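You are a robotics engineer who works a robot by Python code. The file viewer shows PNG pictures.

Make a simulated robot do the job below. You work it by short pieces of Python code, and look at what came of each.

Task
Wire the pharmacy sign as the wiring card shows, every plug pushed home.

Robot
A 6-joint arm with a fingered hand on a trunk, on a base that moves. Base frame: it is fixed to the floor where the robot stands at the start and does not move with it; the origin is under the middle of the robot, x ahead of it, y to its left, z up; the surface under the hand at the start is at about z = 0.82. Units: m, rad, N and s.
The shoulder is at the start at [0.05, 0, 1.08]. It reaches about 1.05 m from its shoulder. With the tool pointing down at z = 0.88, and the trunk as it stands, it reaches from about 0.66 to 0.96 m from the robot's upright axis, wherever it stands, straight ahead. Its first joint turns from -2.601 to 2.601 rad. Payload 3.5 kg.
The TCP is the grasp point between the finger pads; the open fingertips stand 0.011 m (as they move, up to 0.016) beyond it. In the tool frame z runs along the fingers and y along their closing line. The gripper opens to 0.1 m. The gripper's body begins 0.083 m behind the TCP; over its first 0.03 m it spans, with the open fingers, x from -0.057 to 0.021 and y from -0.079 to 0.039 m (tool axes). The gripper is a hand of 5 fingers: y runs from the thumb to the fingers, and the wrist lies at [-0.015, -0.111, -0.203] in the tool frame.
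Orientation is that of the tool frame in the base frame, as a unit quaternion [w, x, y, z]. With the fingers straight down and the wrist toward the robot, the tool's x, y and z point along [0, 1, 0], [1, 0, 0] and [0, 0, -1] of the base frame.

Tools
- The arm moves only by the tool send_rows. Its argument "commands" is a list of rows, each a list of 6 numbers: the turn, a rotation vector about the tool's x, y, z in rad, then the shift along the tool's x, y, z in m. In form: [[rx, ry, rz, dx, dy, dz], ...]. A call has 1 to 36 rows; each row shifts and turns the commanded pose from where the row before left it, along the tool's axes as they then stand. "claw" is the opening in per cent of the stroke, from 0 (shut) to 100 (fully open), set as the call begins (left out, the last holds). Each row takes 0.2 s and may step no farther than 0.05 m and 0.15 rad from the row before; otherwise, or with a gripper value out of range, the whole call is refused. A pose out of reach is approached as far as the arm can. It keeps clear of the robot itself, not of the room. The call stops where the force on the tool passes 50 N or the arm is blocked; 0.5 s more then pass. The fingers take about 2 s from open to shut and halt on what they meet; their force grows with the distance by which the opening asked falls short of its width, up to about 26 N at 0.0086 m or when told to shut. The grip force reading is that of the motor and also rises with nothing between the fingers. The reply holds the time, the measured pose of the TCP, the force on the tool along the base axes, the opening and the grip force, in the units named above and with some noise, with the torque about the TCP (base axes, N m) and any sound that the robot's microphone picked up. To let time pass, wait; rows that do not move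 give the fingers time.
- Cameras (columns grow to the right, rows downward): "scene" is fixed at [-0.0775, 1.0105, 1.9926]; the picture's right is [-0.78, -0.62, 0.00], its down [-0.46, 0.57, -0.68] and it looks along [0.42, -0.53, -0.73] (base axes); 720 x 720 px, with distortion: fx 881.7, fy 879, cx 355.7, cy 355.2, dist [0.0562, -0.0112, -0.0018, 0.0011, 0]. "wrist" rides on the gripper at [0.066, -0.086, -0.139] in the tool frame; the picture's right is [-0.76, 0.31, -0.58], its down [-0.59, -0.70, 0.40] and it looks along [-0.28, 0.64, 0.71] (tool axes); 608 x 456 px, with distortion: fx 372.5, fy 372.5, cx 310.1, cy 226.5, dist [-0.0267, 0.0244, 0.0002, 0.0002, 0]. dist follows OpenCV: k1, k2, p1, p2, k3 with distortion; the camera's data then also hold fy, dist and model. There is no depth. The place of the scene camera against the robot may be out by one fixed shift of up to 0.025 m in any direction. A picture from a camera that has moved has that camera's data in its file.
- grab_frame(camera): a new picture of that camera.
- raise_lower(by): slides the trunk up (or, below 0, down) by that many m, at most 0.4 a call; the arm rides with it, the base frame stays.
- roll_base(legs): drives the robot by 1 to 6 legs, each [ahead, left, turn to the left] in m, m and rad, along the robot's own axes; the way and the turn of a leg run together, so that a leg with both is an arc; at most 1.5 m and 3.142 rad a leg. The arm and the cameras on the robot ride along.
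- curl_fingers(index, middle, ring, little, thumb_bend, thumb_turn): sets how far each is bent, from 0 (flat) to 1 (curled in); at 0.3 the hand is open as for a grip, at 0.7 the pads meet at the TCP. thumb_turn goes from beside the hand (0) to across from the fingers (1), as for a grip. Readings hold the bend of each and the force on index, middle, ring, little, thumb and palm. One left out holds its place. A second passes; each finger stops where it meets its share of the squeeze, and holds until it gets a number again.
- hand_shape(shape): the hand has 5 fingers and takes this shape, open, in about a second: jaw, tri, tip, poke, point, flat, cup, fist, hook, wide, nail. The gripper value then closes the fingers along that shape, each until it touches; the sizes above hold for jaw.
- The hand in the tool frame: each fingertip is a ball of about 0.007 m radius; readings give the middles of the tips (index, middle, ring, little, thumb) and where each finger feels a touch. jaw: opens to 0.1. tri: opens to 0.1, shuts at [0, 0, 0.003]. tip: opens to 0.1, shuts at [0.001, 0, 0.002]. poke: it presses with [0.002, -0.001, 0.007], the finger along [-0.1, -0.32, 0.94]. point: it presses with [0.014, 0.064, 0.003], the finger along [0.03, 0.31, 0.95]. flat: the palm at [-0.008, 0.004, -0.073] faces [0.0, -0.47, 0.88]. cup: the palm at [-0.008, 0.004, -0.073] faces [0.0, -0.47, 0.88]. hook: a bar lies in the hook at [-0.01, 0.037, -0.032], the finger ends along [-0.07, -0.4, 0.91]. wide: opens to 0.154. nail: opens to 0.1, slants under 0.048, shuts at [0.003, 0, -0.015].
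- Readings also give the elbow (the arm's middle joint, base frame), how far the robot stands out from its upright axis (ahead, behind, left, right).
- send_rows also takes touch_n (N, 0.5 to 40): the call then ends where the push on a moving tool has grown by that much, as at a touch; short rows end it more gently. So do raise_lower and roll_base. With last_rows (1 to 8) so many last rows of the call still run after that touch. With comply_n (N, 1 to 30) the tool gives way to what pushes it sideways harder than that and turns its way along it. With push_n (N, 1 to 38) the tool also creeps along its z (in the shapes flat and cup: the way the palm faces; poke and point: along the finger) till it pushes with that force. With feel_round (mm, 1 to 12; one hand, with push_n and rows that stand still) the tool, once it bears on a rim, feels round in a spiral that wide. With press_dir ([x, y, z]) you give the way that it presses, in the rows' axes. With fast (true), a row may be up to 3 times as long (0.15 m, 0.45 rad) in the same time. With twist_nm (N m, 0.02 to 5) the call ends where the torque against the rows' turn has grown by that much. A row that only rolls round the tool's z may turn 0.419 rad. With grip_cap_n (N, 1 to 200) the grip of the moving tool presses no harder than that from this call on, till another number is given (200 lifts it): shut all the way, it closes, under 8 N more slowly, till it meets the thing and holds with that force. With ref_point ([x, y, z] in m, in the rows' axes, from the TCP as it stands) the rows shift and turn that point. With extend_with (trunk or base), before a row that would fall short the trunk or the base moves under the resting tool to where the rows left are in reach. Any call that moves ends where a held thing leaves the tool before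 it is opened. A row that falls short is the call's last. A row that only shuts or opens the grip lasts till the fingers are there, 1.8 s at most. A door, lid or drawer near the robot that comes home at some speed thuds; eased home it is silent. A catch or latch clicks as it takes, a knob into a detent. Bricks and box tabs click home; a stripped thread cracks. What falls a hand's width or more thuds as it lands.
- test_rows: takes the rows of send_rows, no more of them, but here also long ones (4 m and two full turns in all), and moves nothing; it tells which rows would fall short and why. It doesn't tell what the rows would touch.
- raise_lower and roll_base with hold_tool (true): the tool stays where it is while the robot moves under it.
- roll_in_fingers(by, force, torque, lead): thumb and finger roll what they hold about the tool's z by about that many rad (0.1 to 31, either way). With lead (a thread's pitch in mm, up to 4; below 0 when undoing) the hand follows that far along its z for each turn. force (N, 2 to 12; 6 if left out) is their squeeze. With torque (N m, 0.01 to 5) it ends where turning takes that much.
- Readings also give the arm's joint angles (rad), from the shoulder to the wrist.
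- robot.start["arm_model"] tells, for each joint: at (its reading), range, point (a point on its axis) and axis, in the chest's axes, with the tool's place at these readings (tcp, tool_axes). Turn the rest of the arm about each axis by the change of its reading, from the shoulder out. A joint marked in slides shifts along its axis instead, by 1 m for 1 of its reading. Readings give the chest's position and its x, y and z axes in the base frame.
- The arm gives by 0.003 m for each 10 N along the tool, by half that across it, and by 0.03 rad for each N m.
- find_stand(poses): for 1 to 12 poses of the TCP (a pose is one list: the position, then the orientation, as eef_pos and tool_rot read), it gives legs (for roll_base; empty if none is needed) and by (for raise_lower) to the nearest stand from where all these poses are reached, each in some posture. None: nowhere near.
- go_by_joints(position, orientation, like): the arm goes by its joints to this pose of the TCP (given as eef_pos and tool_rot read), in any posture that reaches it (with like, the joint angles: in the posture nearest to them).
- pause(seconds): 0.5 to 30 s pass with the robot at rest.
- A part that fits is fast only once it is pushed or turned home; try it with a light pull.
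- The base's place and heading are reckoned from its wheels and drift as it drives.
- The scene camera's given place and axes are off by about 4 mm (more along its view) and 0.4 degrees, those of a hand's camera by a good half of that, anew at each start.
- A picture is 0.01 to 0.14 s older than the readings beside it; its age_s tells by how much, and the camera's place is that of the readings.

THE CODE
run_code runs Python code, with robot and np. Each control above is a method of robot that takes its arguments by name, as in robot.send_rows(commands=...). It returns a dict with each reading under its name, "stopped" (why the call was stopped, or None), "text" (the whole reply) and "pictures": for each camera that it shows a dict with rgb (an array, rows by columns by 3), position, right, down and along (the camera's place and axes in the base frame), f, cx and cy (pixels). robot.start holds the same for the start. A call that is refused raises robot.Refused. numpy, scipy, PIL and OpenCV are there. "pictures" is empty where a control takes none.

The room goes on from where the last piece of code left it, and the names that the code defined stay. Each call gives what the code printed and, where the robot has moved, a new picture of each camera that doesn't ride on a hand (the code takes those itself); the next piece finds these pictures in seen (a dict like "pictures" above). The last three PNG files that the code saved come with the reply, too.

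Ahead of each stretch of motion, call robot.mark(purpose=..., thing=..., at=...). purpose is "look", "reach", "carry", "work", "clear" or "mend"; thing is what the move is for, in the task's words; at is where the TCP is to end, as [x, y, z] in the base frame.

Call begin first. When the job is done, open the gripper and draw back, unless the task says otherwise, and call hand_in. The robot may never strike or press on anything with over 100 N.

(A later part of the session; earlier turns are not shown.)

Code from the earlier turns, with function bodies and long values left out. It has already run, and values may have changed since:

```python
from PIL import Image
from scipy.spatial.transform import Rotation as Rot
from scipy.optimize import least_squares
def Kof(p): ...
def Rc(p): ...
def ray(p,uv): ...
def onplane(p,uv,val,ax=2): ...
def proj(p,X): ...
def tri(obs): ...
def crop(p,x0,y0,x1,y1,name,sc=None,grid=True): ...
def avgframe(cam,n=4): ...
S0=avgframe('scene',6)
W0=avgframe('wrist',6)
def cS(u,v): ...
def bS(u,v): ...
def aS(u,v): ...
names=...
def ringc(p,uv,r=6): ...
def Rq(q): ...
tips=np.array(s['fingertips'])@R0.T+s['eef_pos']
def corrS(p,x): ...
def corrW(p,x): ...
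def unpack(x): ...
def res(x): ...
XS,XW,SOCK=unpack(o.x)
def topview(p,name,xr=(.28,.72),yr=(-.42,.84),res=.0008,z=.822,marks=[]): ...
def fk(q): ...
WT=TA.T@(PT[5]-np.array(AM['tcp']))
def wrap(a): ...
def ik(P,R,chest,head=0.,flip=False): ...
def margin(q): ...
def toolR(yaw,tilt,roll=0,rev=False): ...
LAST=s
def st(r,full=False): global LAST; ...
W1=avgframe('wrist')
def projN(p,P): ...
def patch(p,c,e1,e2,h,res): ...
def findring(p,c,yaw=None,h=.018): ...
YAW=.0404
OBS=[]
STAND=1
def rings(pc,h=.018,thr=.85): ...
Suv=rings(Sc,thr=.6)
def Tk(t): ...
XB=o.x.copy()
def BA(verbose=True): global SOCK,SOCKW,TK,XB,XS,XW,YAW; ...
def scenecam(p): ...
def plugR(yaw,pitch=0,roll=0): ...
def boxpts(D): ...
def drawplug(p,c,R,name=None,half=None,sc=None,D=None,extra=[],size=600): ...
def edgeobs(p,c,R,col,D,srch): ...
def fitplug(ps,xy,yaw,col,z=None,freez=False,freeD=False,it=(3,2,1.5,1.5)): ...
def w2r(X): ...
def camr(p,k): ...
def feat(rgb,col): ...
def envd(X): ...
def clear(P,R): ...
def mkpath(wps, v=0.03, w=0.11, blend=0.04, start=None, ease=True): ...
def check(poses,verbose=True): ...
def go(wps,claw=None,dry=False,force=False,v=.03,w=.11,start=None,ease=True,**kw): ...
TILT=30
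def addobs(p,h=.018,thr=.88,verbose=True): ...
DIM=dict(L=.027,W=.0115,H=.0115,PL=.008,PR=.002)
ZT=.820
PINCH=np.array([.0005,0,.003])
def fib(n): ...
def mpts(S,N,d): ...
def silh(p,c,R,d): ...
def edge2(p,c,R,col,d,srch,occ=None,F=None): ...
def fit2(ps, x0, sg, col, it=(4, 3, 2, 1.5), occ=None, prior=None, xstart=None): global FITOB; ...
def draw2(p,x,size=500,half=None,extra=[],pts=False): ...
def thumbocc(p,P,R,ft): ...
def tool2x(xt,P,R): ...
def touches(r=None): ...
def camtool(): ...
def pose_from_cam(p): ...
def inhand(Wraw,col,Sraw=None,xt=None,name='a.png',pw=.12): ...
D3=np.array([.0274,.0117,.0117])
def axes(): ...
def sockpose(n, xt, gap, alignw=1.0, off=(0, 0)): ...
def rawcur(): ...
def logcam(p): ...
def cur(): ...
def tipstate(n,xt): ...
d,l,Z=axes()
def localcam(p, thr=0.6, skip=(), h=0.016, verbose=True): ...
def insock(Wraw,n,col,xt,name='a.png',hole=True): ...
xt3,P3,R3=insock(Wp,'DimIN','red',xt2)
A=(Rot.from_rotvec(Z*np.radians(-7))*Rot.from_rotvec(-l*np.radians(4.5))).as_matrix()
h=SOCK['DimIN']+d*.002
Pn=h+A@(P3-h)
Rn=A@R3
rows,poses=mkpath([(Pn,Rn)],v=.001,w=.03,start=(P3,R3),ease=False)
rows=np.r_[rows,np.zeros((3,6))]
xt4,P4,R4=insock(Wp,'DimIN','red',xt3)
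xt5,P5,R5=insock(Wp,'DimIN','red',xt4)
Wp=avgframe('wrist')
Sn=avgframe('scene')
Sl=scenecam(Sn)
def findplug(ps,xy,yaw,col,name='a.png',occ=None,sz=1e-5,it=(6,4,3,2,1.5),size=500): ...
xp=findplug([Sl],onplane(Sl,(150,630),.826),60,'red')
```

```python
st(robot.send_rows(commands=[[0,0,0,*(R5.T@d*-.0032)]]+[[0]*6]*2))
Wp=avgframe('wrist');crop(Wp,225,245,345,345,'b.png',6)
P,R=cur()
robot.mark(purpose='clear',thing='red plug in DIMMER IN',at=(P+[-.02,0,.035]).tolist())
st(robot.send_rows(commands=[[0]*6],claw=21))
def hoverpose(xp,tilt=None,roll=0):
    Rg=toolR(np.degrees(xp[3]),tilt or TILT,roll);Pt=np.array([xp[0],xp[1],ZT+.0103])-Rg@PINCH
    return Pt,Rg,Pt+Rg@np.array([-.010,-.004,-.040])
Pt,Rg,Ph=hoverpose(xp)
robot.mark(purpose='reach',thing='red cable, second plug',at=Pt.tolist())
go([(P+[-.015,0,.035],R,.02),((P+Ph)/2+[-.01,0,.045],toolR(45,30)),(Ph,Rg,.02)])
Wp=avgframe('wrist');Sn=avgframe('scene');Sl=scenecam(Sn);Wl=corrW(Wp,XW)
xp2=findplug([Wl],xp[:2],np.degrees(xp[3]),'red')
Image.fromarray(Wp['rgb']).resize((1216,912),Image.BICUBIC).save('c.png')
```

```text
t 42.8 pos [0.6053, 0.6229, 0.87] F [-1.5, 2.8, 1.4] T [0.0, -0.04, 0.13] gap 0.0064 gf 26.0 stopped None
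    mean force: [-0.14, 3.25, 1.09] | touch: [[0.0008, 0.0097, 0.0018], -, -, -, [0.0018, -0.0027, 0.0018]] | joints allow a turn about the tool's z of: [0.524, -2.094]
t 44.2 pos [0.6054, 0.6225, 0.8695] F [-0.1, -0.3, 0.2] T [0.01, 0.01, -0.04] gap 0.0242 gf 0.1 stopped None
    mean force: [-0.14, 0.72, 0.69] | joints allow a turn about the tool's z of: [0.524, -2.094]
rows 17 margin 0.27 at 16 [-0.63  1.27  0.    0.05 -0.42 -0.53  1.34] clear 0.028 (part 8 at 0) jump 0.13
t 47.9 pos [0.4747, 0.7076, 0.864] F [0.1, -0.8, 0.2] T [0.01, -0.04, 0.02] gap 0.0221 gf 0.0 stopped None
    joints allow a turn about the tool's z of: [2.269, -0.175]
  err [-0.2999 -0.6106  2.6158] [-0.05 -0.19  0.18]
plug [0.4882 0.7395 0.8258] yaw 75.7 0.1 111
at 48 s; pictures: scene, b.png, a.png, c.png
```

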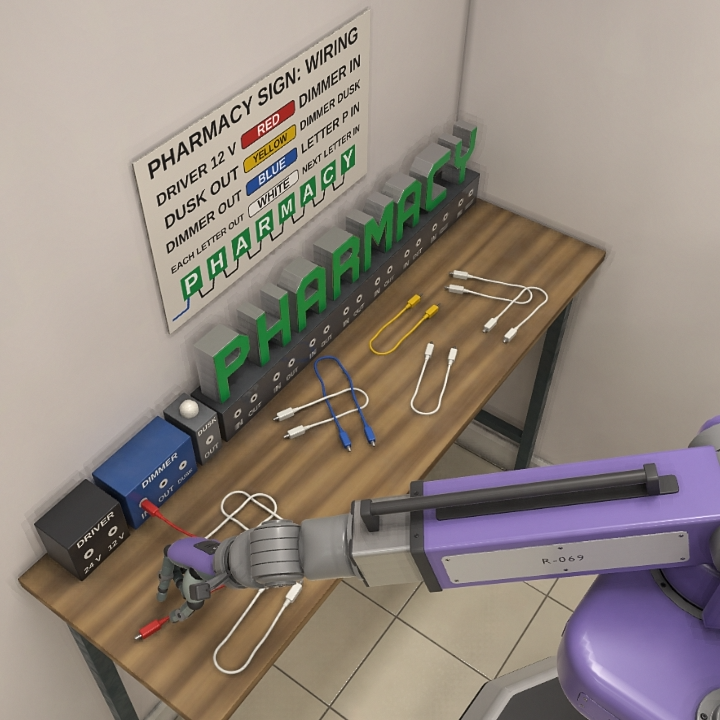

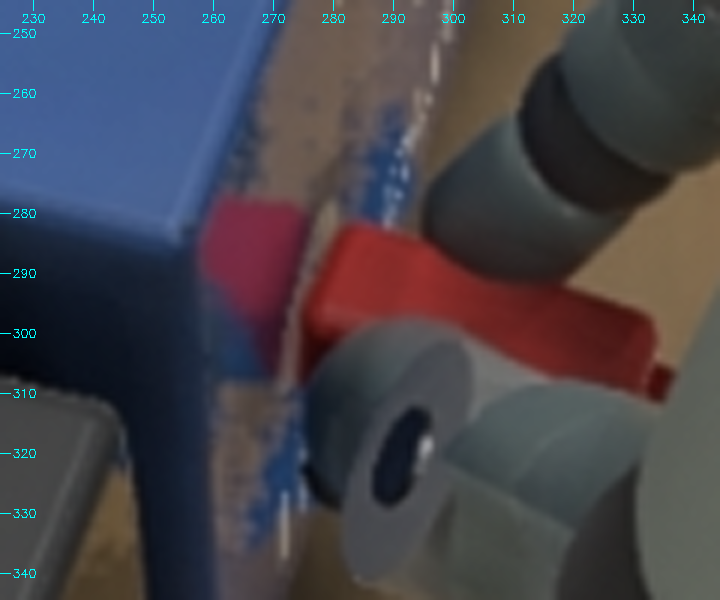

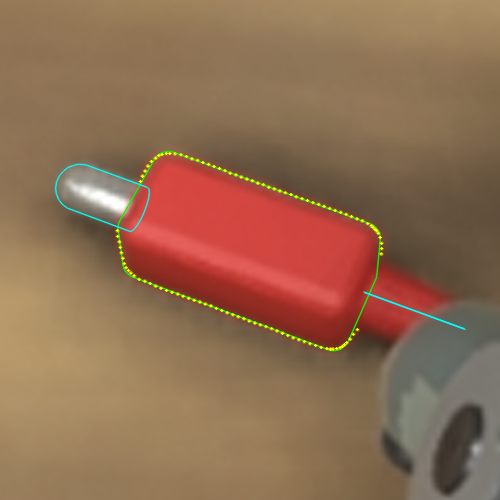

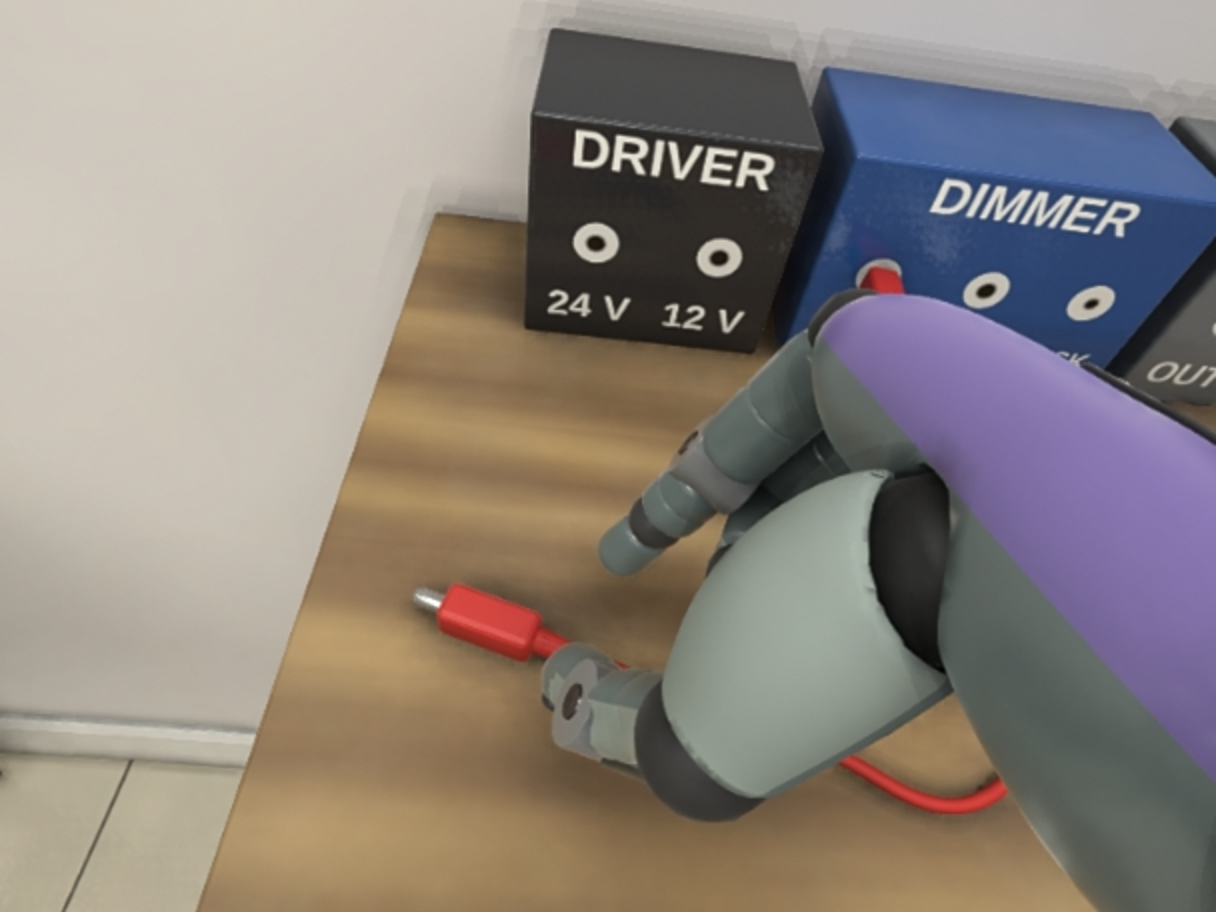

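```python
def rings(pc,h=.018,thr=.85):
    d={}
    for n in names:
        if n in DONE:continue
        uv,sc=findring(pc,SOCK[n],h=h)
        if uv is not None and sc>thr:d[n]=uv
    return d
DONE=['DimIN']
def BA(verbose=True):
    global XB,XS,XW,SOCK,YAW,TK,SOCKW
    ns=STAND;no=len(OBS)
    def split(x):
        return x[:24],[np.zeros(3)]+[x[24+3*i:27+3*i] for i in range(ns)],x[24+3*ns:].reshape(no,6)
    def f(x):
        b,ts,ds=split(x);xs,xw,P=unpack(b);a=corrS(S0,xs);r=[]
        r.append(((projN(a,np.array([P[n] for n in Suv]))-np.array(list(Suv.values())))/.15).ravel())
        r+=[(projN(a,tips[0])-(557.9,73.6))/1.,(projN(a,tips[4])-(622.3,97.3))/1.]
        c=corrW(W0,xw)
        for i,uv in [(0,(327.5,213)),(1,(346.5,232.5)),(2,(371.5,245.5))]: r.append((projN(c,tips[i])-uv)/2.5)
        for ob,d in zip(OBS,ds):
            R,t=Tk(ts[ob['k']]);c=corrW(ob['p'],xw+d)
            X=np.array([P[n] for n in ob['uv']])@R.T+t
            r.append(((projN(c,X)-np.array(list(ob['uv'].values())))/.25).ravel())
            r+=[d[:3]/.0007,d[3:]/.0018]
        r+=[xs[:3]/.014,xs[3:]/.005,xw[:3]/.002,xw[3:]/.003]
        for t in ts[1:]:r.append(t/np.array([.02,.02,.02]))
        return np.concatenate(r)
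    x0=np.r_[XB[:24],np.zeros(3*ns+6*no)]
    o=least_squares(f,x0,x_scale=.003,loss='soft_l1',f_scale=2.,max_nfev=12);XB=o.x
    b,ts,ds=split(XB);XS,XW,SOCKW=unpack(b);TK=Tk(ts[STAND]);SOCK={n:TK[0]@v+TK[1] for n,v in SOCKW.items()};YAW=b[14]+ts[STAND][2]
    if verbose:print('BA',round(o.cost,1),len(o.fun),'XW',XW*1000,'row',b[12:18],'T',ts[-1]*1000,'yaw',round(np.degrees(YAW),2),'d',ds[-1]*1000)
addobs(Wp)
def pick(xp,thing,tilt=None,roll=0,claw=23):
    Pt,Rg,_=hoverpose(xp,tilt,roll);robot.mark(purpose='reach',thing=thing,at=Pt.tolist())
    go([(Pt+[0,0,.016],Rg,.005),(Pt+[0,0,-.004],Rg,.003)],claw=claw,ease=False,touch_n=2.0,force=True)
    Wp=avgframe('wrist',2);P,R=cur();Wl=corrW(Wp,XW)
    im=draw2(Wl,xp,500,half=55);print(LAST['finger forces'],'TCP z',P[2]);return im
def close():
    P,R=cur();st(robot.send_rows(commands=[[0]*6],claw=0,push_n=2.5,press_dir=(R.T@[0,0,-1]).tolist()));print(LAST['finger forces'],LAST['fingertips'][0],LAST['fingertips'][4])
    return min(LAST['finger forces'][0],LAST['finger forces'][4])>5
xp2=findplug([corrW(Wp,XW)],xp[:2],np.degrees(xp[3]),'red',None)
im=pick(xp2,'red cable, second plug')
if LAST['eef_pos'][2]<.8355 and close():
    P,R=cur();XT0=(np.array([0,.0023,.0062]),toolR(0,TILT).T)
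    Pp,Rp=sockpose('D12',XT0,.018,0)
    robot.mark(purpose='carry',thing='red plug to DRIVER 12 V',at=Pp.tolist())
    go([(P+[0,0,.03],R,.012),((P+Pp)/2+[-.01,0,.04],toolR(35,30),.025),(Pp+[-.02,0,.005],Rp,.02),(Pp,Rp,.012)])
    Wp=avgframe('wrist');Sn=avgframe('scene');addobs(Wp);xt=inhand(Wp,'red',None,XT0,'b.png')
Image.fromarray(im).save('a.png');Image.fromarray(Wp['rgb']).resize((1216,912),Image.BICUBIC).save('c.png')
```

```text
{'D24': [-3.3, -1.0], 'D12': [-3.5, -1.2], 'DimOUT': [-3.9, -1.7], 'DimDUSK': [-4.4, -1.6]}
BA 23.9 167 XW [-2.2239 -0.909  -0.5056  1.9665 -0.2433  0.2632] row [0.6297 0.4117 0.0395 0.865  0.0979 0.04  ] T [ 0.6657 -2.0117 -0.3191] yaw 2.25 d [ 0.56    0.4048 -0.205  -0.1062  0.1898  0.1209]
plug [0.487  0.7394 0.8258] yaw 75.7 0.11 111
rows 14 margin 0.28 at 0 [-0.63  1.27  0.    0.06 -0.43 -0.53  1.34] clear 0.005 (part 7 at 13) jump 0.01
t 51.3 pos [0.484, 0.739, 0.8329] F [0.0, 0.4, 2.2] T [0.01, 0.06, 0.01] gap 0.0216 gf 0.1 stopped stopped in row 14: the force on the tool changed by as much as was asked; the commanded pose now lies on the row's line, as far along as the tool got
    touch: [-, -, -, -, [-0.0056, -0.02, 0.0116]] | joints allow a turn about the tool's z of: [2.269, -0.349] | stopped in row 14: the force on the tool changed by as much as was asked; the commanded pose now lies on the row's line, as far along as the tool got
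  err [-2.4393  2.1031  3.9296] [0.42 0.2  0.08]
[0.1, 0.1, 0.0, 0.0, 2.0, 0.0] TCP z 0.8325776652095694
t 54.0 pos [0.4851, 0.7394, 0.8319] F [0.7, 0.4, 4.4] T [0.01, 0.01, 0.03] gap 0.0071 gf 25.9 stopped None
    touch: [[0.0005, 0.0078, 0.0031], -, -, -, [0.0017, -0.0053, 0.0035]] | joints allow a turn about the tool's z of: [2.269, -0.349]
[20.8, 0.1, 0.0, 0.0, 22.5, 0.0] [0.0015, 0.0113, 0.0035] [0.001, -0.0082, 0.0026]
rows 19 margin 0.41 at 3 [-0.67  1.28  0.    0.08 -0.49 -0.57  1.45] clear 0.010 (part 7 at 0) jump 0.14
t 58.4 pos [0.576, 0.68, 0.8681] F [0.0, 0.3, -0.6] T [-0.01, -0.02, -0.02] gap 0.0071 gf 11.7 stopped None
    touch: [[0.0006, 0.0087, 0.0027], -, -, -, [0.0011, -0.0037, 0.0027]] | joints allow a turn about the tool's z of: [0.698, -1.92]
  err [ 0.1494 -0.08   -2.4354] [-0.25  0.17 -0.35]
{'D24': [1.3, -1.8], 'D12': [0.6, -0.8], 'DimOUT': [0.0, -0.1]}
BA 13.8 179 XW [-2.1828 -0.573  -0.8455  2.0917 -0.1168  0.6946] row [0.6296 0.4113 0.0394 0.8651 0.0979 0.04  ] T [ 0.621  -1.8468 -0.2039] yaw 2.24 d [ 0.06   -0.0219 -0.5485  0.0581  0.0784  0.0724]
in hand c [-3.4409  2.4561  8.01  ] yaw,pitch,roll [-1.8  3.4 -1.7] fit 0.14 70 mid [0.85 2.5  2.7 ]
at 59 s; pictures: scene, b.png, a.png, c.png
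```

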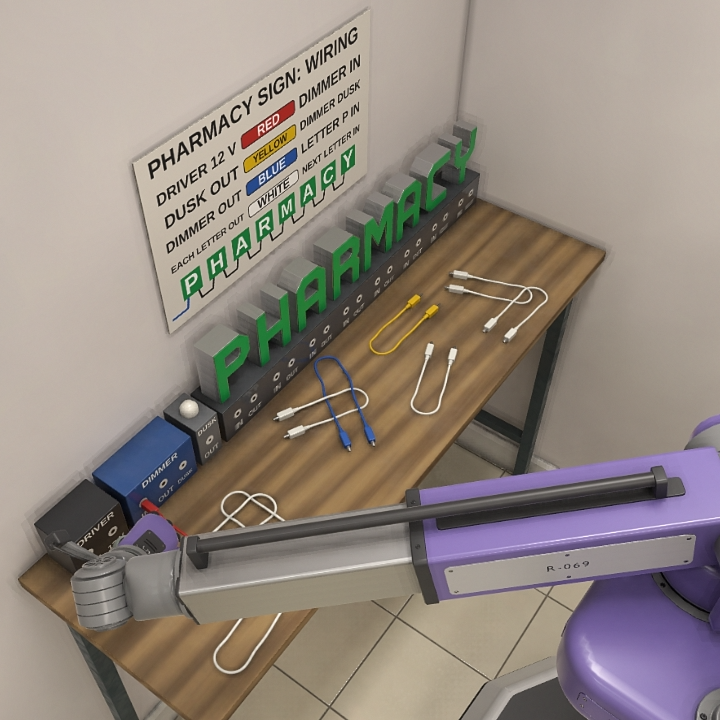

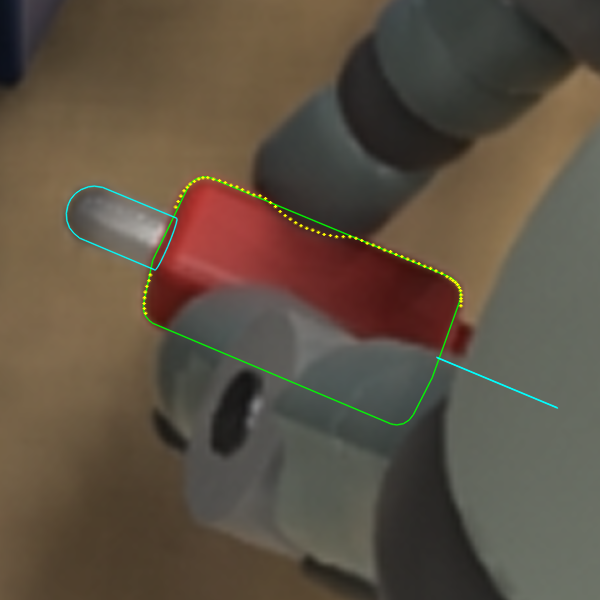

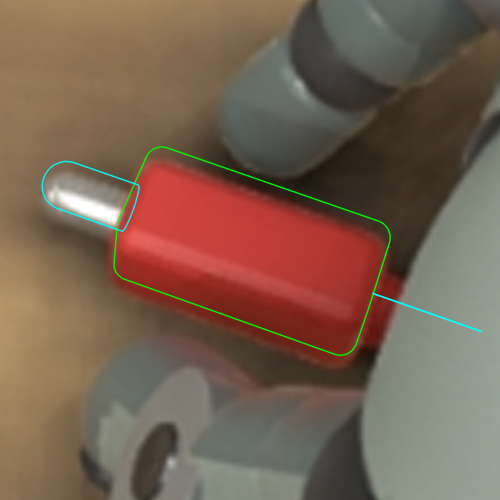

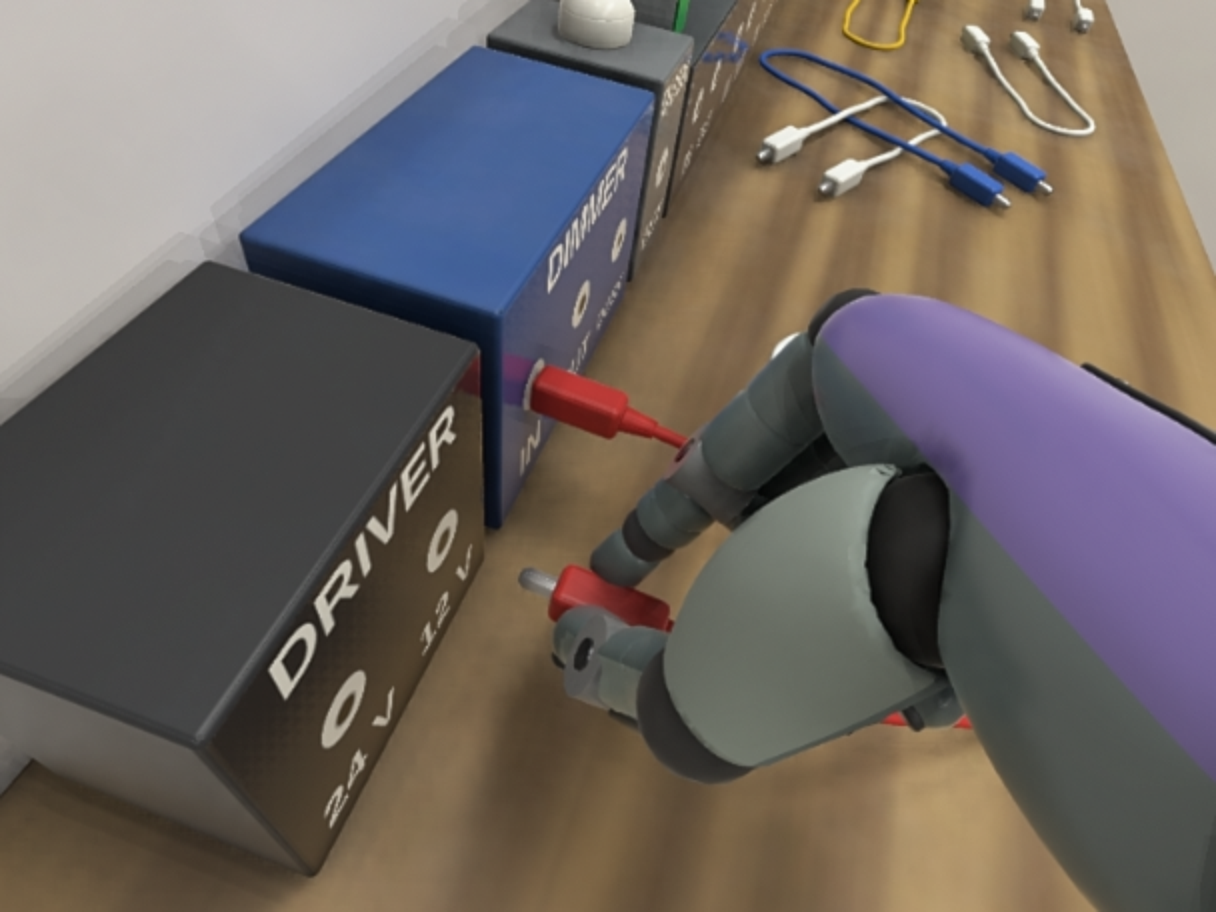

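```python
def frame(Wraw,verbose=False):
    Wl,dd=localcam(Wraw,verbose=verbose);Wn=corrW(Wraw,XW);P,R=pose_from_cam(Wraw)
    A=Rc(Wl)@Rc(Wn).T;return Wl,Wl['position']+A@(P-Wn['position']),A@R
HOLD=dict(tilt=30,roll=0,drop=.0063)
def held(Wraw,col,xt=None,n=None,hole=False,name='a.png'):
    Wl,P,R=frame(Wraw);t=touches();ft=LAST['fingertips'];mid=(np.array(t[0])+t[4])/2;d,l,Z=axes();B=np.array([d,l,Z])
    Rh=toolR(0,HOLD['tilt'],HOLD['roll']);xt=xt or (np.array([0,.0023,.0065]),Rh.T)
    def prior(x):
        c=R.T@(x[:3]-P);Mw=plugR(*x[3:6]);M=Rh@R.T@Mw;r=[(mid-c)@(R.T@Mw)[:,1]/.001,((Rh@c)[2]+HOLD['drop'])/(.001 if hole else .0006),M[1,0]/(.12 if hole else .045),M[2,0]/(.1 if hole else .06),M[1,2]/.1]
        if hole:v=B@(x[:3]-SOCK[n]);a=B@Mw[:,0];r+=list((v-a*v[0]/a[0])[1:]/.0006)
        return np.array(r)
    x,e,nn=fit2([Wl],tool2x(xt,P,R),[.005]*3+[.3,.3,.3]+[1e-6]*3,col,it=(8,6,4,3,2,1.5),occ=[thumbocc(Wl,P,R,ft)],prior=prior)
    xt=(R.T@(x[:3]-P),R.T@plugR(*x[3:6]));e3=np.degrees(Rot.from_matrix(Rh@xt[1]).as_euler('ZYX'))*[1,-1,1]
    print('in hand',(Rh@xt[0]*1000).round(1),'ypr',e3.round(1),'mid',(Rh@mid*1000).round(1),'fit',e,nn)
    info={}
    if n:
        a=B@plugR(*x[3:6])[:,0];v=B@(x[:3]-SOCK[n]);info=dict(gap=-(v+a*D3[0]/2)[0],yaw=np.arcsin(a[1]),pitch=np.arcsin(a[2]),tip=v+a*(D3[0]/2+DIM['PL']),c=v)
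        print('  vs socket: centre',(v*1000).round(1),'tip',(info['tip']*1000).round(1),'front gap %.1f'%(info['gap']*1000),'yaw,pitch',np.degrees(a[1:]).round(1))
    global IMH;IMH=draw2(Wl,x,700,pts=True,extra=[SOCK[n]-d*k*.01 for k in range(5)] if n else [],half=75)
    if name:Image.fromarray(IMH).save(name)
    return xt,P,R,info
def feed(n,xt,P,R,thing):
    Pa,Ra=sockpose(n,xt,.006,.8);Pb,_=sockpose(n,xt,-.008,.8)
    robot.mark(purpose='work',thing=thing,at=sockpose(n,xt,-DIM['PL'],.8)[0].tolist())
    go([(Pa,Ra,.004),(Pb,Ra,.002)],w=.04,ease=False,touch_n=3,start=(P,R));print(LAST['finger forces'],LAST['fingertips'][0],LAST['fingertips'][4])
xt,P,R,inf=held(Wp,'red',None,'D12');im0=IMH
feed('D12',xt,P,R,'red plug into DRIVER 12 V')
Wp=avgframe('wrist');xt,P,R,inf=held(Wp,'red',xt,'D12',True,None);Image.fromarray(np.hstack([im0,IMH])).save('a.png');crop(Wp,225,245,345,345,'b.png',8)
```

```text
in hand [ 0.8 -1.4 -6.9] ypr [-3.3  0.7 -1.5] mid [ 2.1 -2.5 -1.9] fit 0.16 69
  vs socket: centre [-43.9   1.3  -3.5] tip [-20.2  -0.2  -3.3] front gap 30.2 yaw,pitch [-3.7  0.6]
rows 11 margin 0.39 at 10 [-0.69  1.37  0.    0.25 -0.81 -1.45  2.49] clear 0.029 (part 5 at 10) jump 0.02
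t 61.3 pos [0.5992, 0.6794, 0.8728] F [-0.6, -2.1, -1.4] T [0.02, 0.01, -0.01] gap 0.0059 gf 19.3 stopped stopped in row 11: the force on the tool changed by as much as was asked; the commanded pose now lies on the row's line, as far along as the tool got
    touch: [[0.0013, 0.0081, 0.0029], -, -, -, [0.0015, -0.0053, 0.0022]] | joints allow a turn about the tool's z of: [0.698, -1.92] | stopped in row 11: the force on the tool changed by as much as was asked; the commanded pose now lies on the row's line, as far along as the tool got
  err [-4.5817 -0.7455  0.8724] [ 0.19 -0.08 -0.03]
[18.3, 0.0, 0.1, 0.0, 16.7, 0.0] [0.0008, 0.0111, 0.0028] [0.001, -0.0089, 0.0019]
in hand [ 0.3 -1.4 -7.3] ypr [-0.8 -0.1 -0. ] mid [ 2.5 -1.4 -1.5] fit 0.18 62
  vs socket: centre [-20.6  -0.7   0.3] tip [3.  0.1 0.1] front gap 6.9 yaw,pitch [ 1.9 -0.6]
at 61 s; pictures: scene, a.png, b.png
```

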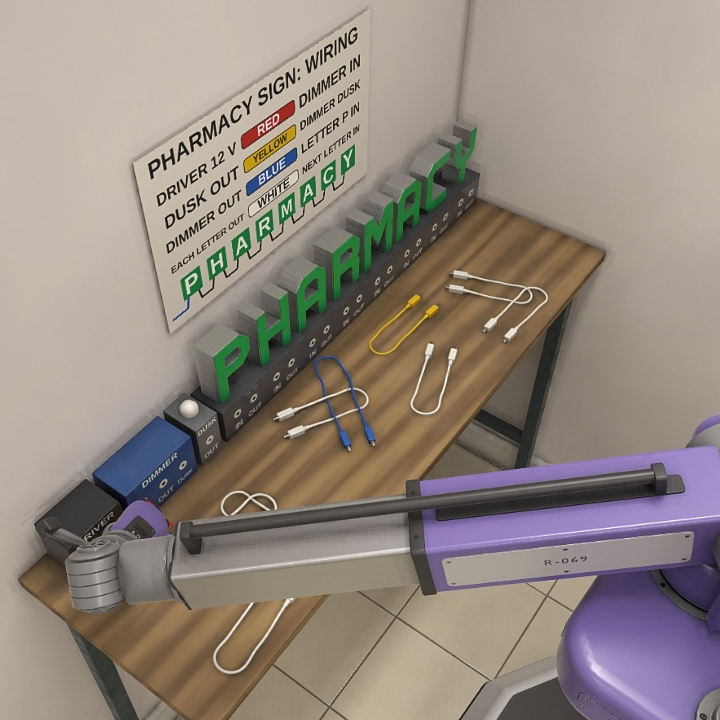

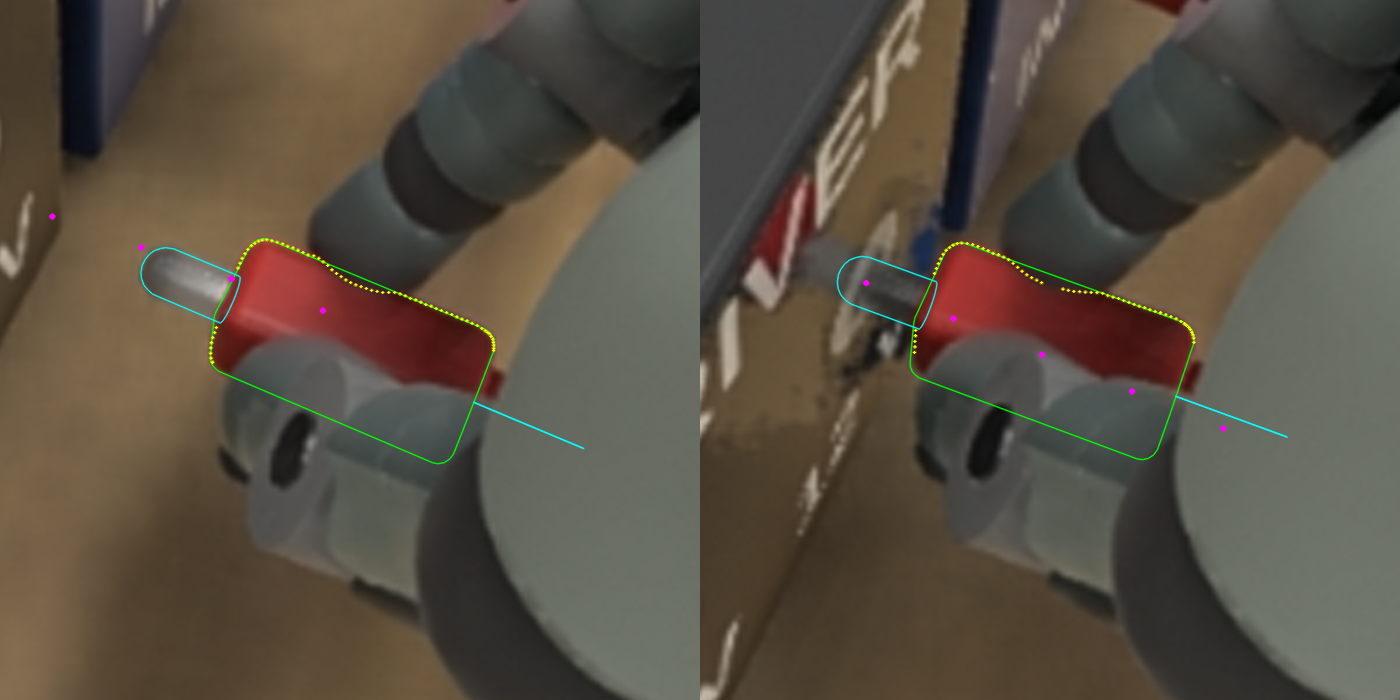

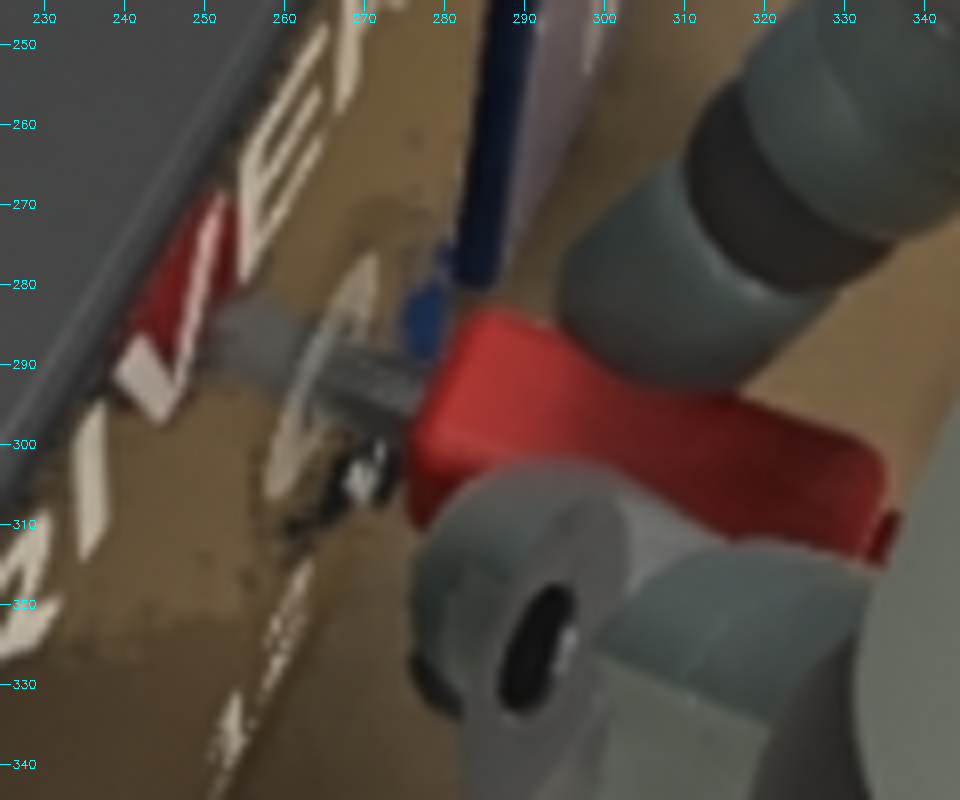

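```python
def home(n,col,xt,P,R,inf,F=15,nz=7,lead=.0005):
    d,l,Z=axes();A=(Rot.from_rotvec(-Z*inf['yaw'])*Rot.from_rotvec(l*inf['pitch'])).as_matrix();h=SOCK[n]+d*.002
    Pn=h+A@(P-h)+l*lead;Rn=A@R
    rows,poses=mkpath([(Pn,Rn)],v=.001,w=.03,start=(P,R),ease=False);assert check(poses,False)
    rows=np.r_[rows,np.zeros((max(3,nz+2-len(rows)),6))]
    r=st(robot.send_rows(commands=rows.tolist(),push_n=F,press_dir=(Rn.T@d).tolist()));print(LAST['finger forces'],LAST['fingertips'][0],LAST['fingertips'][4])
    Wp=avgframe('wrist');logcam(Wp);o=held(Wp,col,xt,n,True,'a.png');crop(Wp,225,245,345,345,'b.png',7)
    return ('snap' in r['text'],)+o
snap,xt,P,R,inf=home('D12','red',xt,P,R,inf)
```

```text
t 63.3 pos [0.6042, 0.6802, 0.8749] F [-14.4, -3.8, 1.0] T [-0.02, 0.05, -0.07] gap 0.006 gf 26.2 stopped None
    mean force: [-10.9, -3.5, 0.73] | touch: [[0.0012, 0.0085, 0.0031], -, -, -, [-0.0012, -0.0037, 0.0023]] | joints allow a turn about the tool's z of: [0.698, -1.92]
[26.0, 0.1, 0.1, 0.1, 22.8, 0.0] [0.0014, 0.0115, 0.0025] [-0.0008, -0.0081, 0.0016]
in hand [-2.8 -2.4 -7.1] ypr [ 1.2 -6.   1.1] mid [ 1.3 -2.4 -2.3] fit 0.15 56
  vs socket: centre [-18.8  -0.4   1.9] tip [ 4.8  0.4 -0.4] front gap 5.1 yaw,pitch [ 1.9 -5.6]
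at 63 s; pictures: scene, a.png, b.png
```

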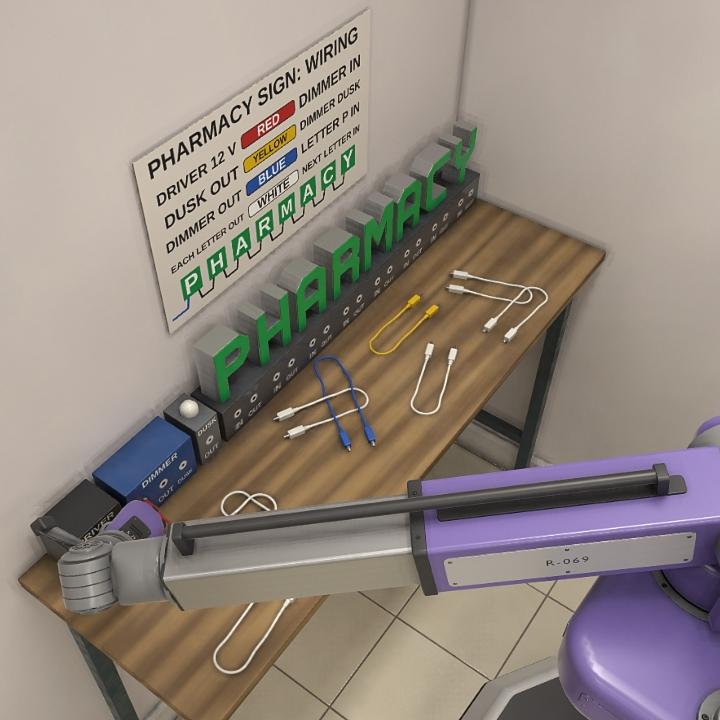

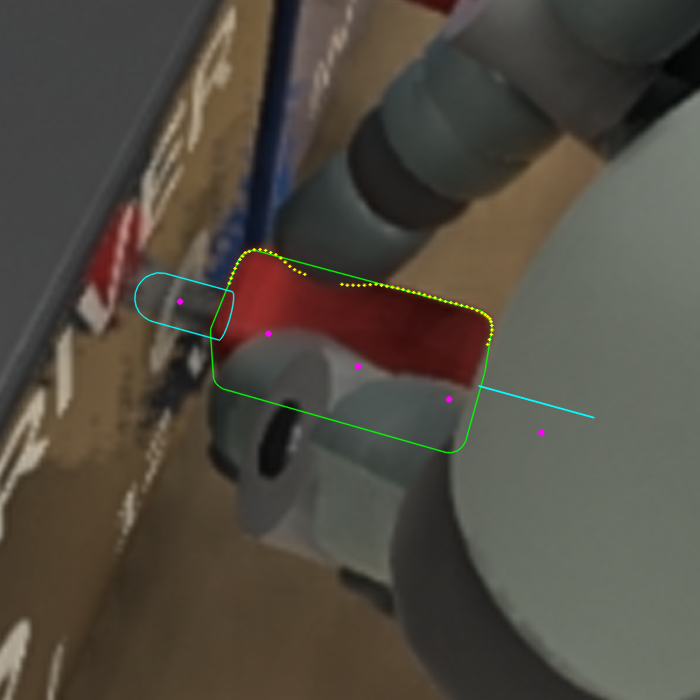

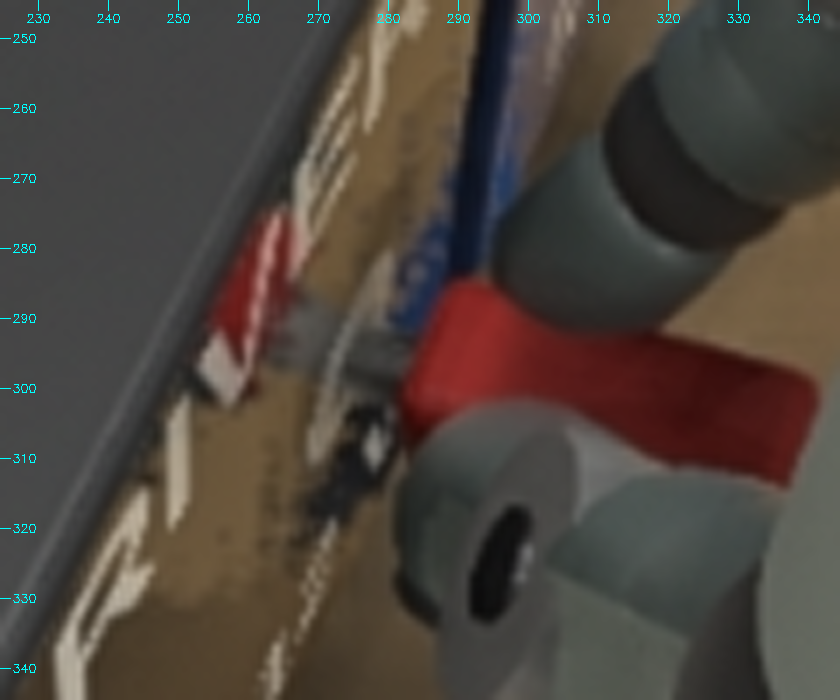

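```python
def adjust(n,col,xt,P,R,dl,dz,yaw=0,pitch=0,F=14,nz=5):
    d,l,Z=axes();A=(Rot.from_rotvec(Z*np.radians(yaw))*Rot.from_rotvec(-l*np.radians(pitch))).as_matrix()
    Pn=P+l*dl+Z*dz;Rn=A@R
    rows,poses=mkpath([(Pn,Rn)],v=.001,w=.03,start=(P,R),ease=False);assert check(poses,False)
    rows=np.r_[rows,np.zeros((nz,6))]
    r=st(robot.send_rows(commands=rows.tolist(),push_n=F,press_dir=(Rn.T@d).tolist()));print(LAST['finger forces'],LAST['fingertips'][0],LAST['fingertips'][4])
    Wp=avgframe('wrist');logcam(Wp);o=held(Wp,col,xt,n,True,'a.png');crop(Wp,225,245,345,345,'b.png',7)
    return ('snap' in r['text'],)+o
snap,xt,P,R,inf=adjust('D12','red',xt,P,R,-.0003,-.003,0,4,F=13)
```

```text
t 65.3 pos [0.6081, 0.6828, 0.8712] F [-11.2, -4.3, 1.4] T [-0.04, 0.01, -0.06] gap 0.0055 gf 26.4 stopped None
    mean force: [-10.11, -3.43, 0.82] | touch: [[0.0004, 0.0091, 0.0029], -, -, -, [-0.0006, -0.0029, 0.0018]] | joints allow a turn about the tool's z of: [0.698, -1.92] | heard: snap
[26.6, 0.0, 0.1, 0.0, 23.3, 0.1] [0.0014, 0.0115, 0.0025] [-0.0001, -0.0078, 0.0021]
in hand [-2.  -2.3 -6.9] ypr [-0.3 -3.4  2.3] mid [ 1.1 -3.1 -2.1] fit 0.15 57
  vs socket: centre [-13.9  -0.   -0.4] tip [ 9.8  0.1 -0.1] front gap 0.2 yaw,pitch [0.4 0.8]
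at 65 s; pictures: scene, a.png, b.png
```

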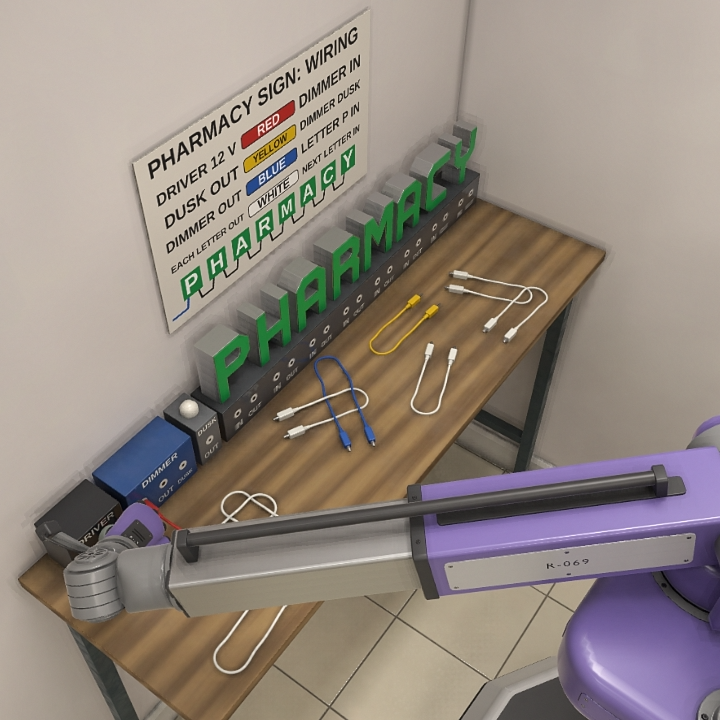

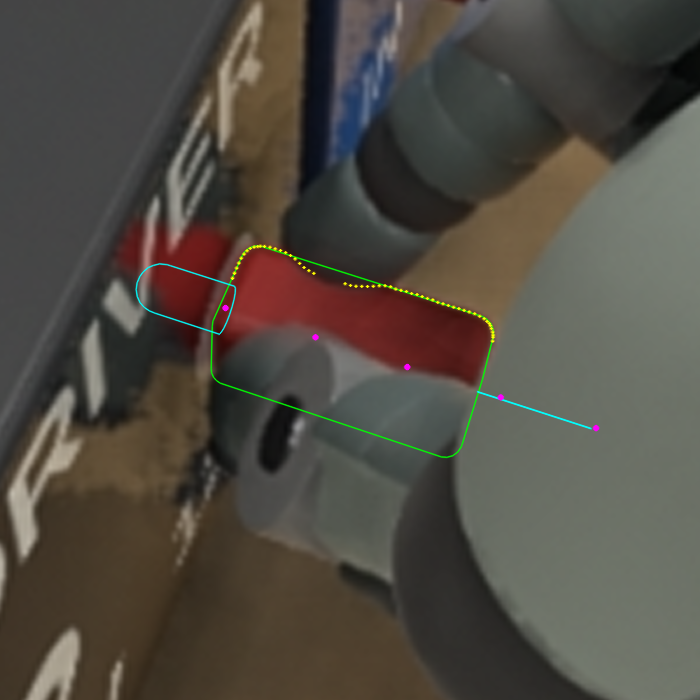

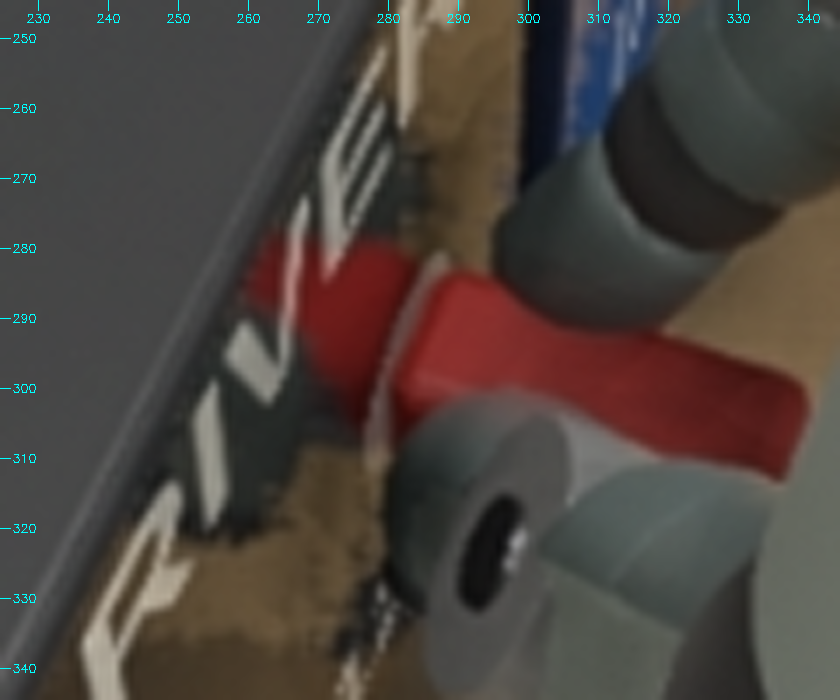

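```python
def release(n,thing):
    d,l,Z=axes();P,R=cur();F=np.array(LAST['ft_force']);back=float(np.clip(-F@d*.0004,.002,.006))
    robot.mark(purpose='clear',thing=thing,at=(P+[-.02,0,.035]).tolist())
    st(robot.send_rows(commands=[[0,0,0,*(R.T@d*-back)]]));st(robot.send_rows(commands=[[0]*6],claw=22));DONE.append(n)
    return cur()
def hoverpose(xp,tilt=None,roll=0,dyaw=0):
    Rg=toolR(np.degrees(xp[3])+dyaw,tilt or TILT,roll);dd=plugR(xp[3])[:,0]
    Pt=np.array([xp[0],xp[1],ZT+.0103])-dd*.0015-Rg@PINCH
    return Pt,Rg,Pt+Rg@np.array([-.010,-.004,-.040])
Sc=scenecam(S0);W1c=camr(W1,1)
xy=findplug([Sc,W1c],w2r([.543,-.011,0]),-90,'yellow')
Pt,Rg,Ph=hoverpose(xy,30,5,19);print(Pt,Ph,Pt+Rg@WT,clear(Pt,Rg),clear(Ph,Rg),ik(Pt,Rg,np.array(LAST['chest position'])))
P,R=release('D12','red plug in DRIVER 12 V')
robot.mark(purpose='reach',thing='yellow cable plug',at=Pt.tolist())
wps=[(P+[-.02,0,.04],R,.02),([.53,.55,.95],toolR(-8,30)),([.52,.15,.94],toolR(-60,30,4)),(Ph,Rg,.02)]
go(wps,claw=26,v=.04)
Wp=avgframe('wrist');Sn=avgframe('scene');Sl=scenecam(Sn);addobs(Wp);Wl=corrW(Wp,XW)
xy2=findplug([Wl],xy[:2],np.degrees(xy[3]),'yellow')
Image.fromarray(Wp['rgb']).resize((1216,912),Image.BICUBIC).save('c.png');topview(Sl,'b.png',yr=(.25,.82),res=.0005);
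```

```text
plug [ 0.543  -0.0141  0.8258] yaw -93.0 0.27 59
[ 0.5424 -0.0108  0.8326] [0.5358 0.0172 0.8625] [0.6032 0.1258 1.0099] (np.float64(-0.008452960565312376), 0) (np.float64(0.006454016907775202), 0) [ 0.286   1.3239  0.      0.2517 -0.6776 -1.6239  2.8442]
t 65.8 pos [0.606, 0.6817, 0.8698] F [-1.2, -1.8, 2.4] T [-0.04, 0.01, 0.02] gap 0.0057 gf 25.8 stopped None
    touch: [[0.0006, 0.0084, 0.0034], -, -, -, [0.0005, -0.0038, 0.0019]] | joints allow a turn about the tool's z of: [0.524, -1.92]
t 67.4 pos [0.6074, 0.682, 0.8697] F [0.6, 0.1, 0.2] T [-0.01, -0.02, -0.01] gap 0.0228 gf 0.0 stopped None
    mean force: [-0.33, -1.19, 0.78] | joints allow a turn about the tool's z of: [0.524, -1.92]
rows 27 margin 0.15 at 26 [ 0.25  1.36  0.    0.23 -0.67 -1.67  2.85] clear 0.006 (part 0 at 26) jump 0.07
t 73.3 pos [0.5361, 0.0152, 0.8597] F [-0.5, 0.1, 0.3] T [-0.02, 0.0, 0.02] gap 0.0272 gf 0.1 stopped None
    joints allow a turn about the tool's z of: [0.175, -2.443]
  err [ 0.3774 -2.0932 -1.8084] [0.21 0.45 0.2 ]
{}
plug [ 0.5424 -0.0155  0.8258] yaw -93.2 0.39 82
at 73 s; pictures: scene, a.png, c.png, b.png
```

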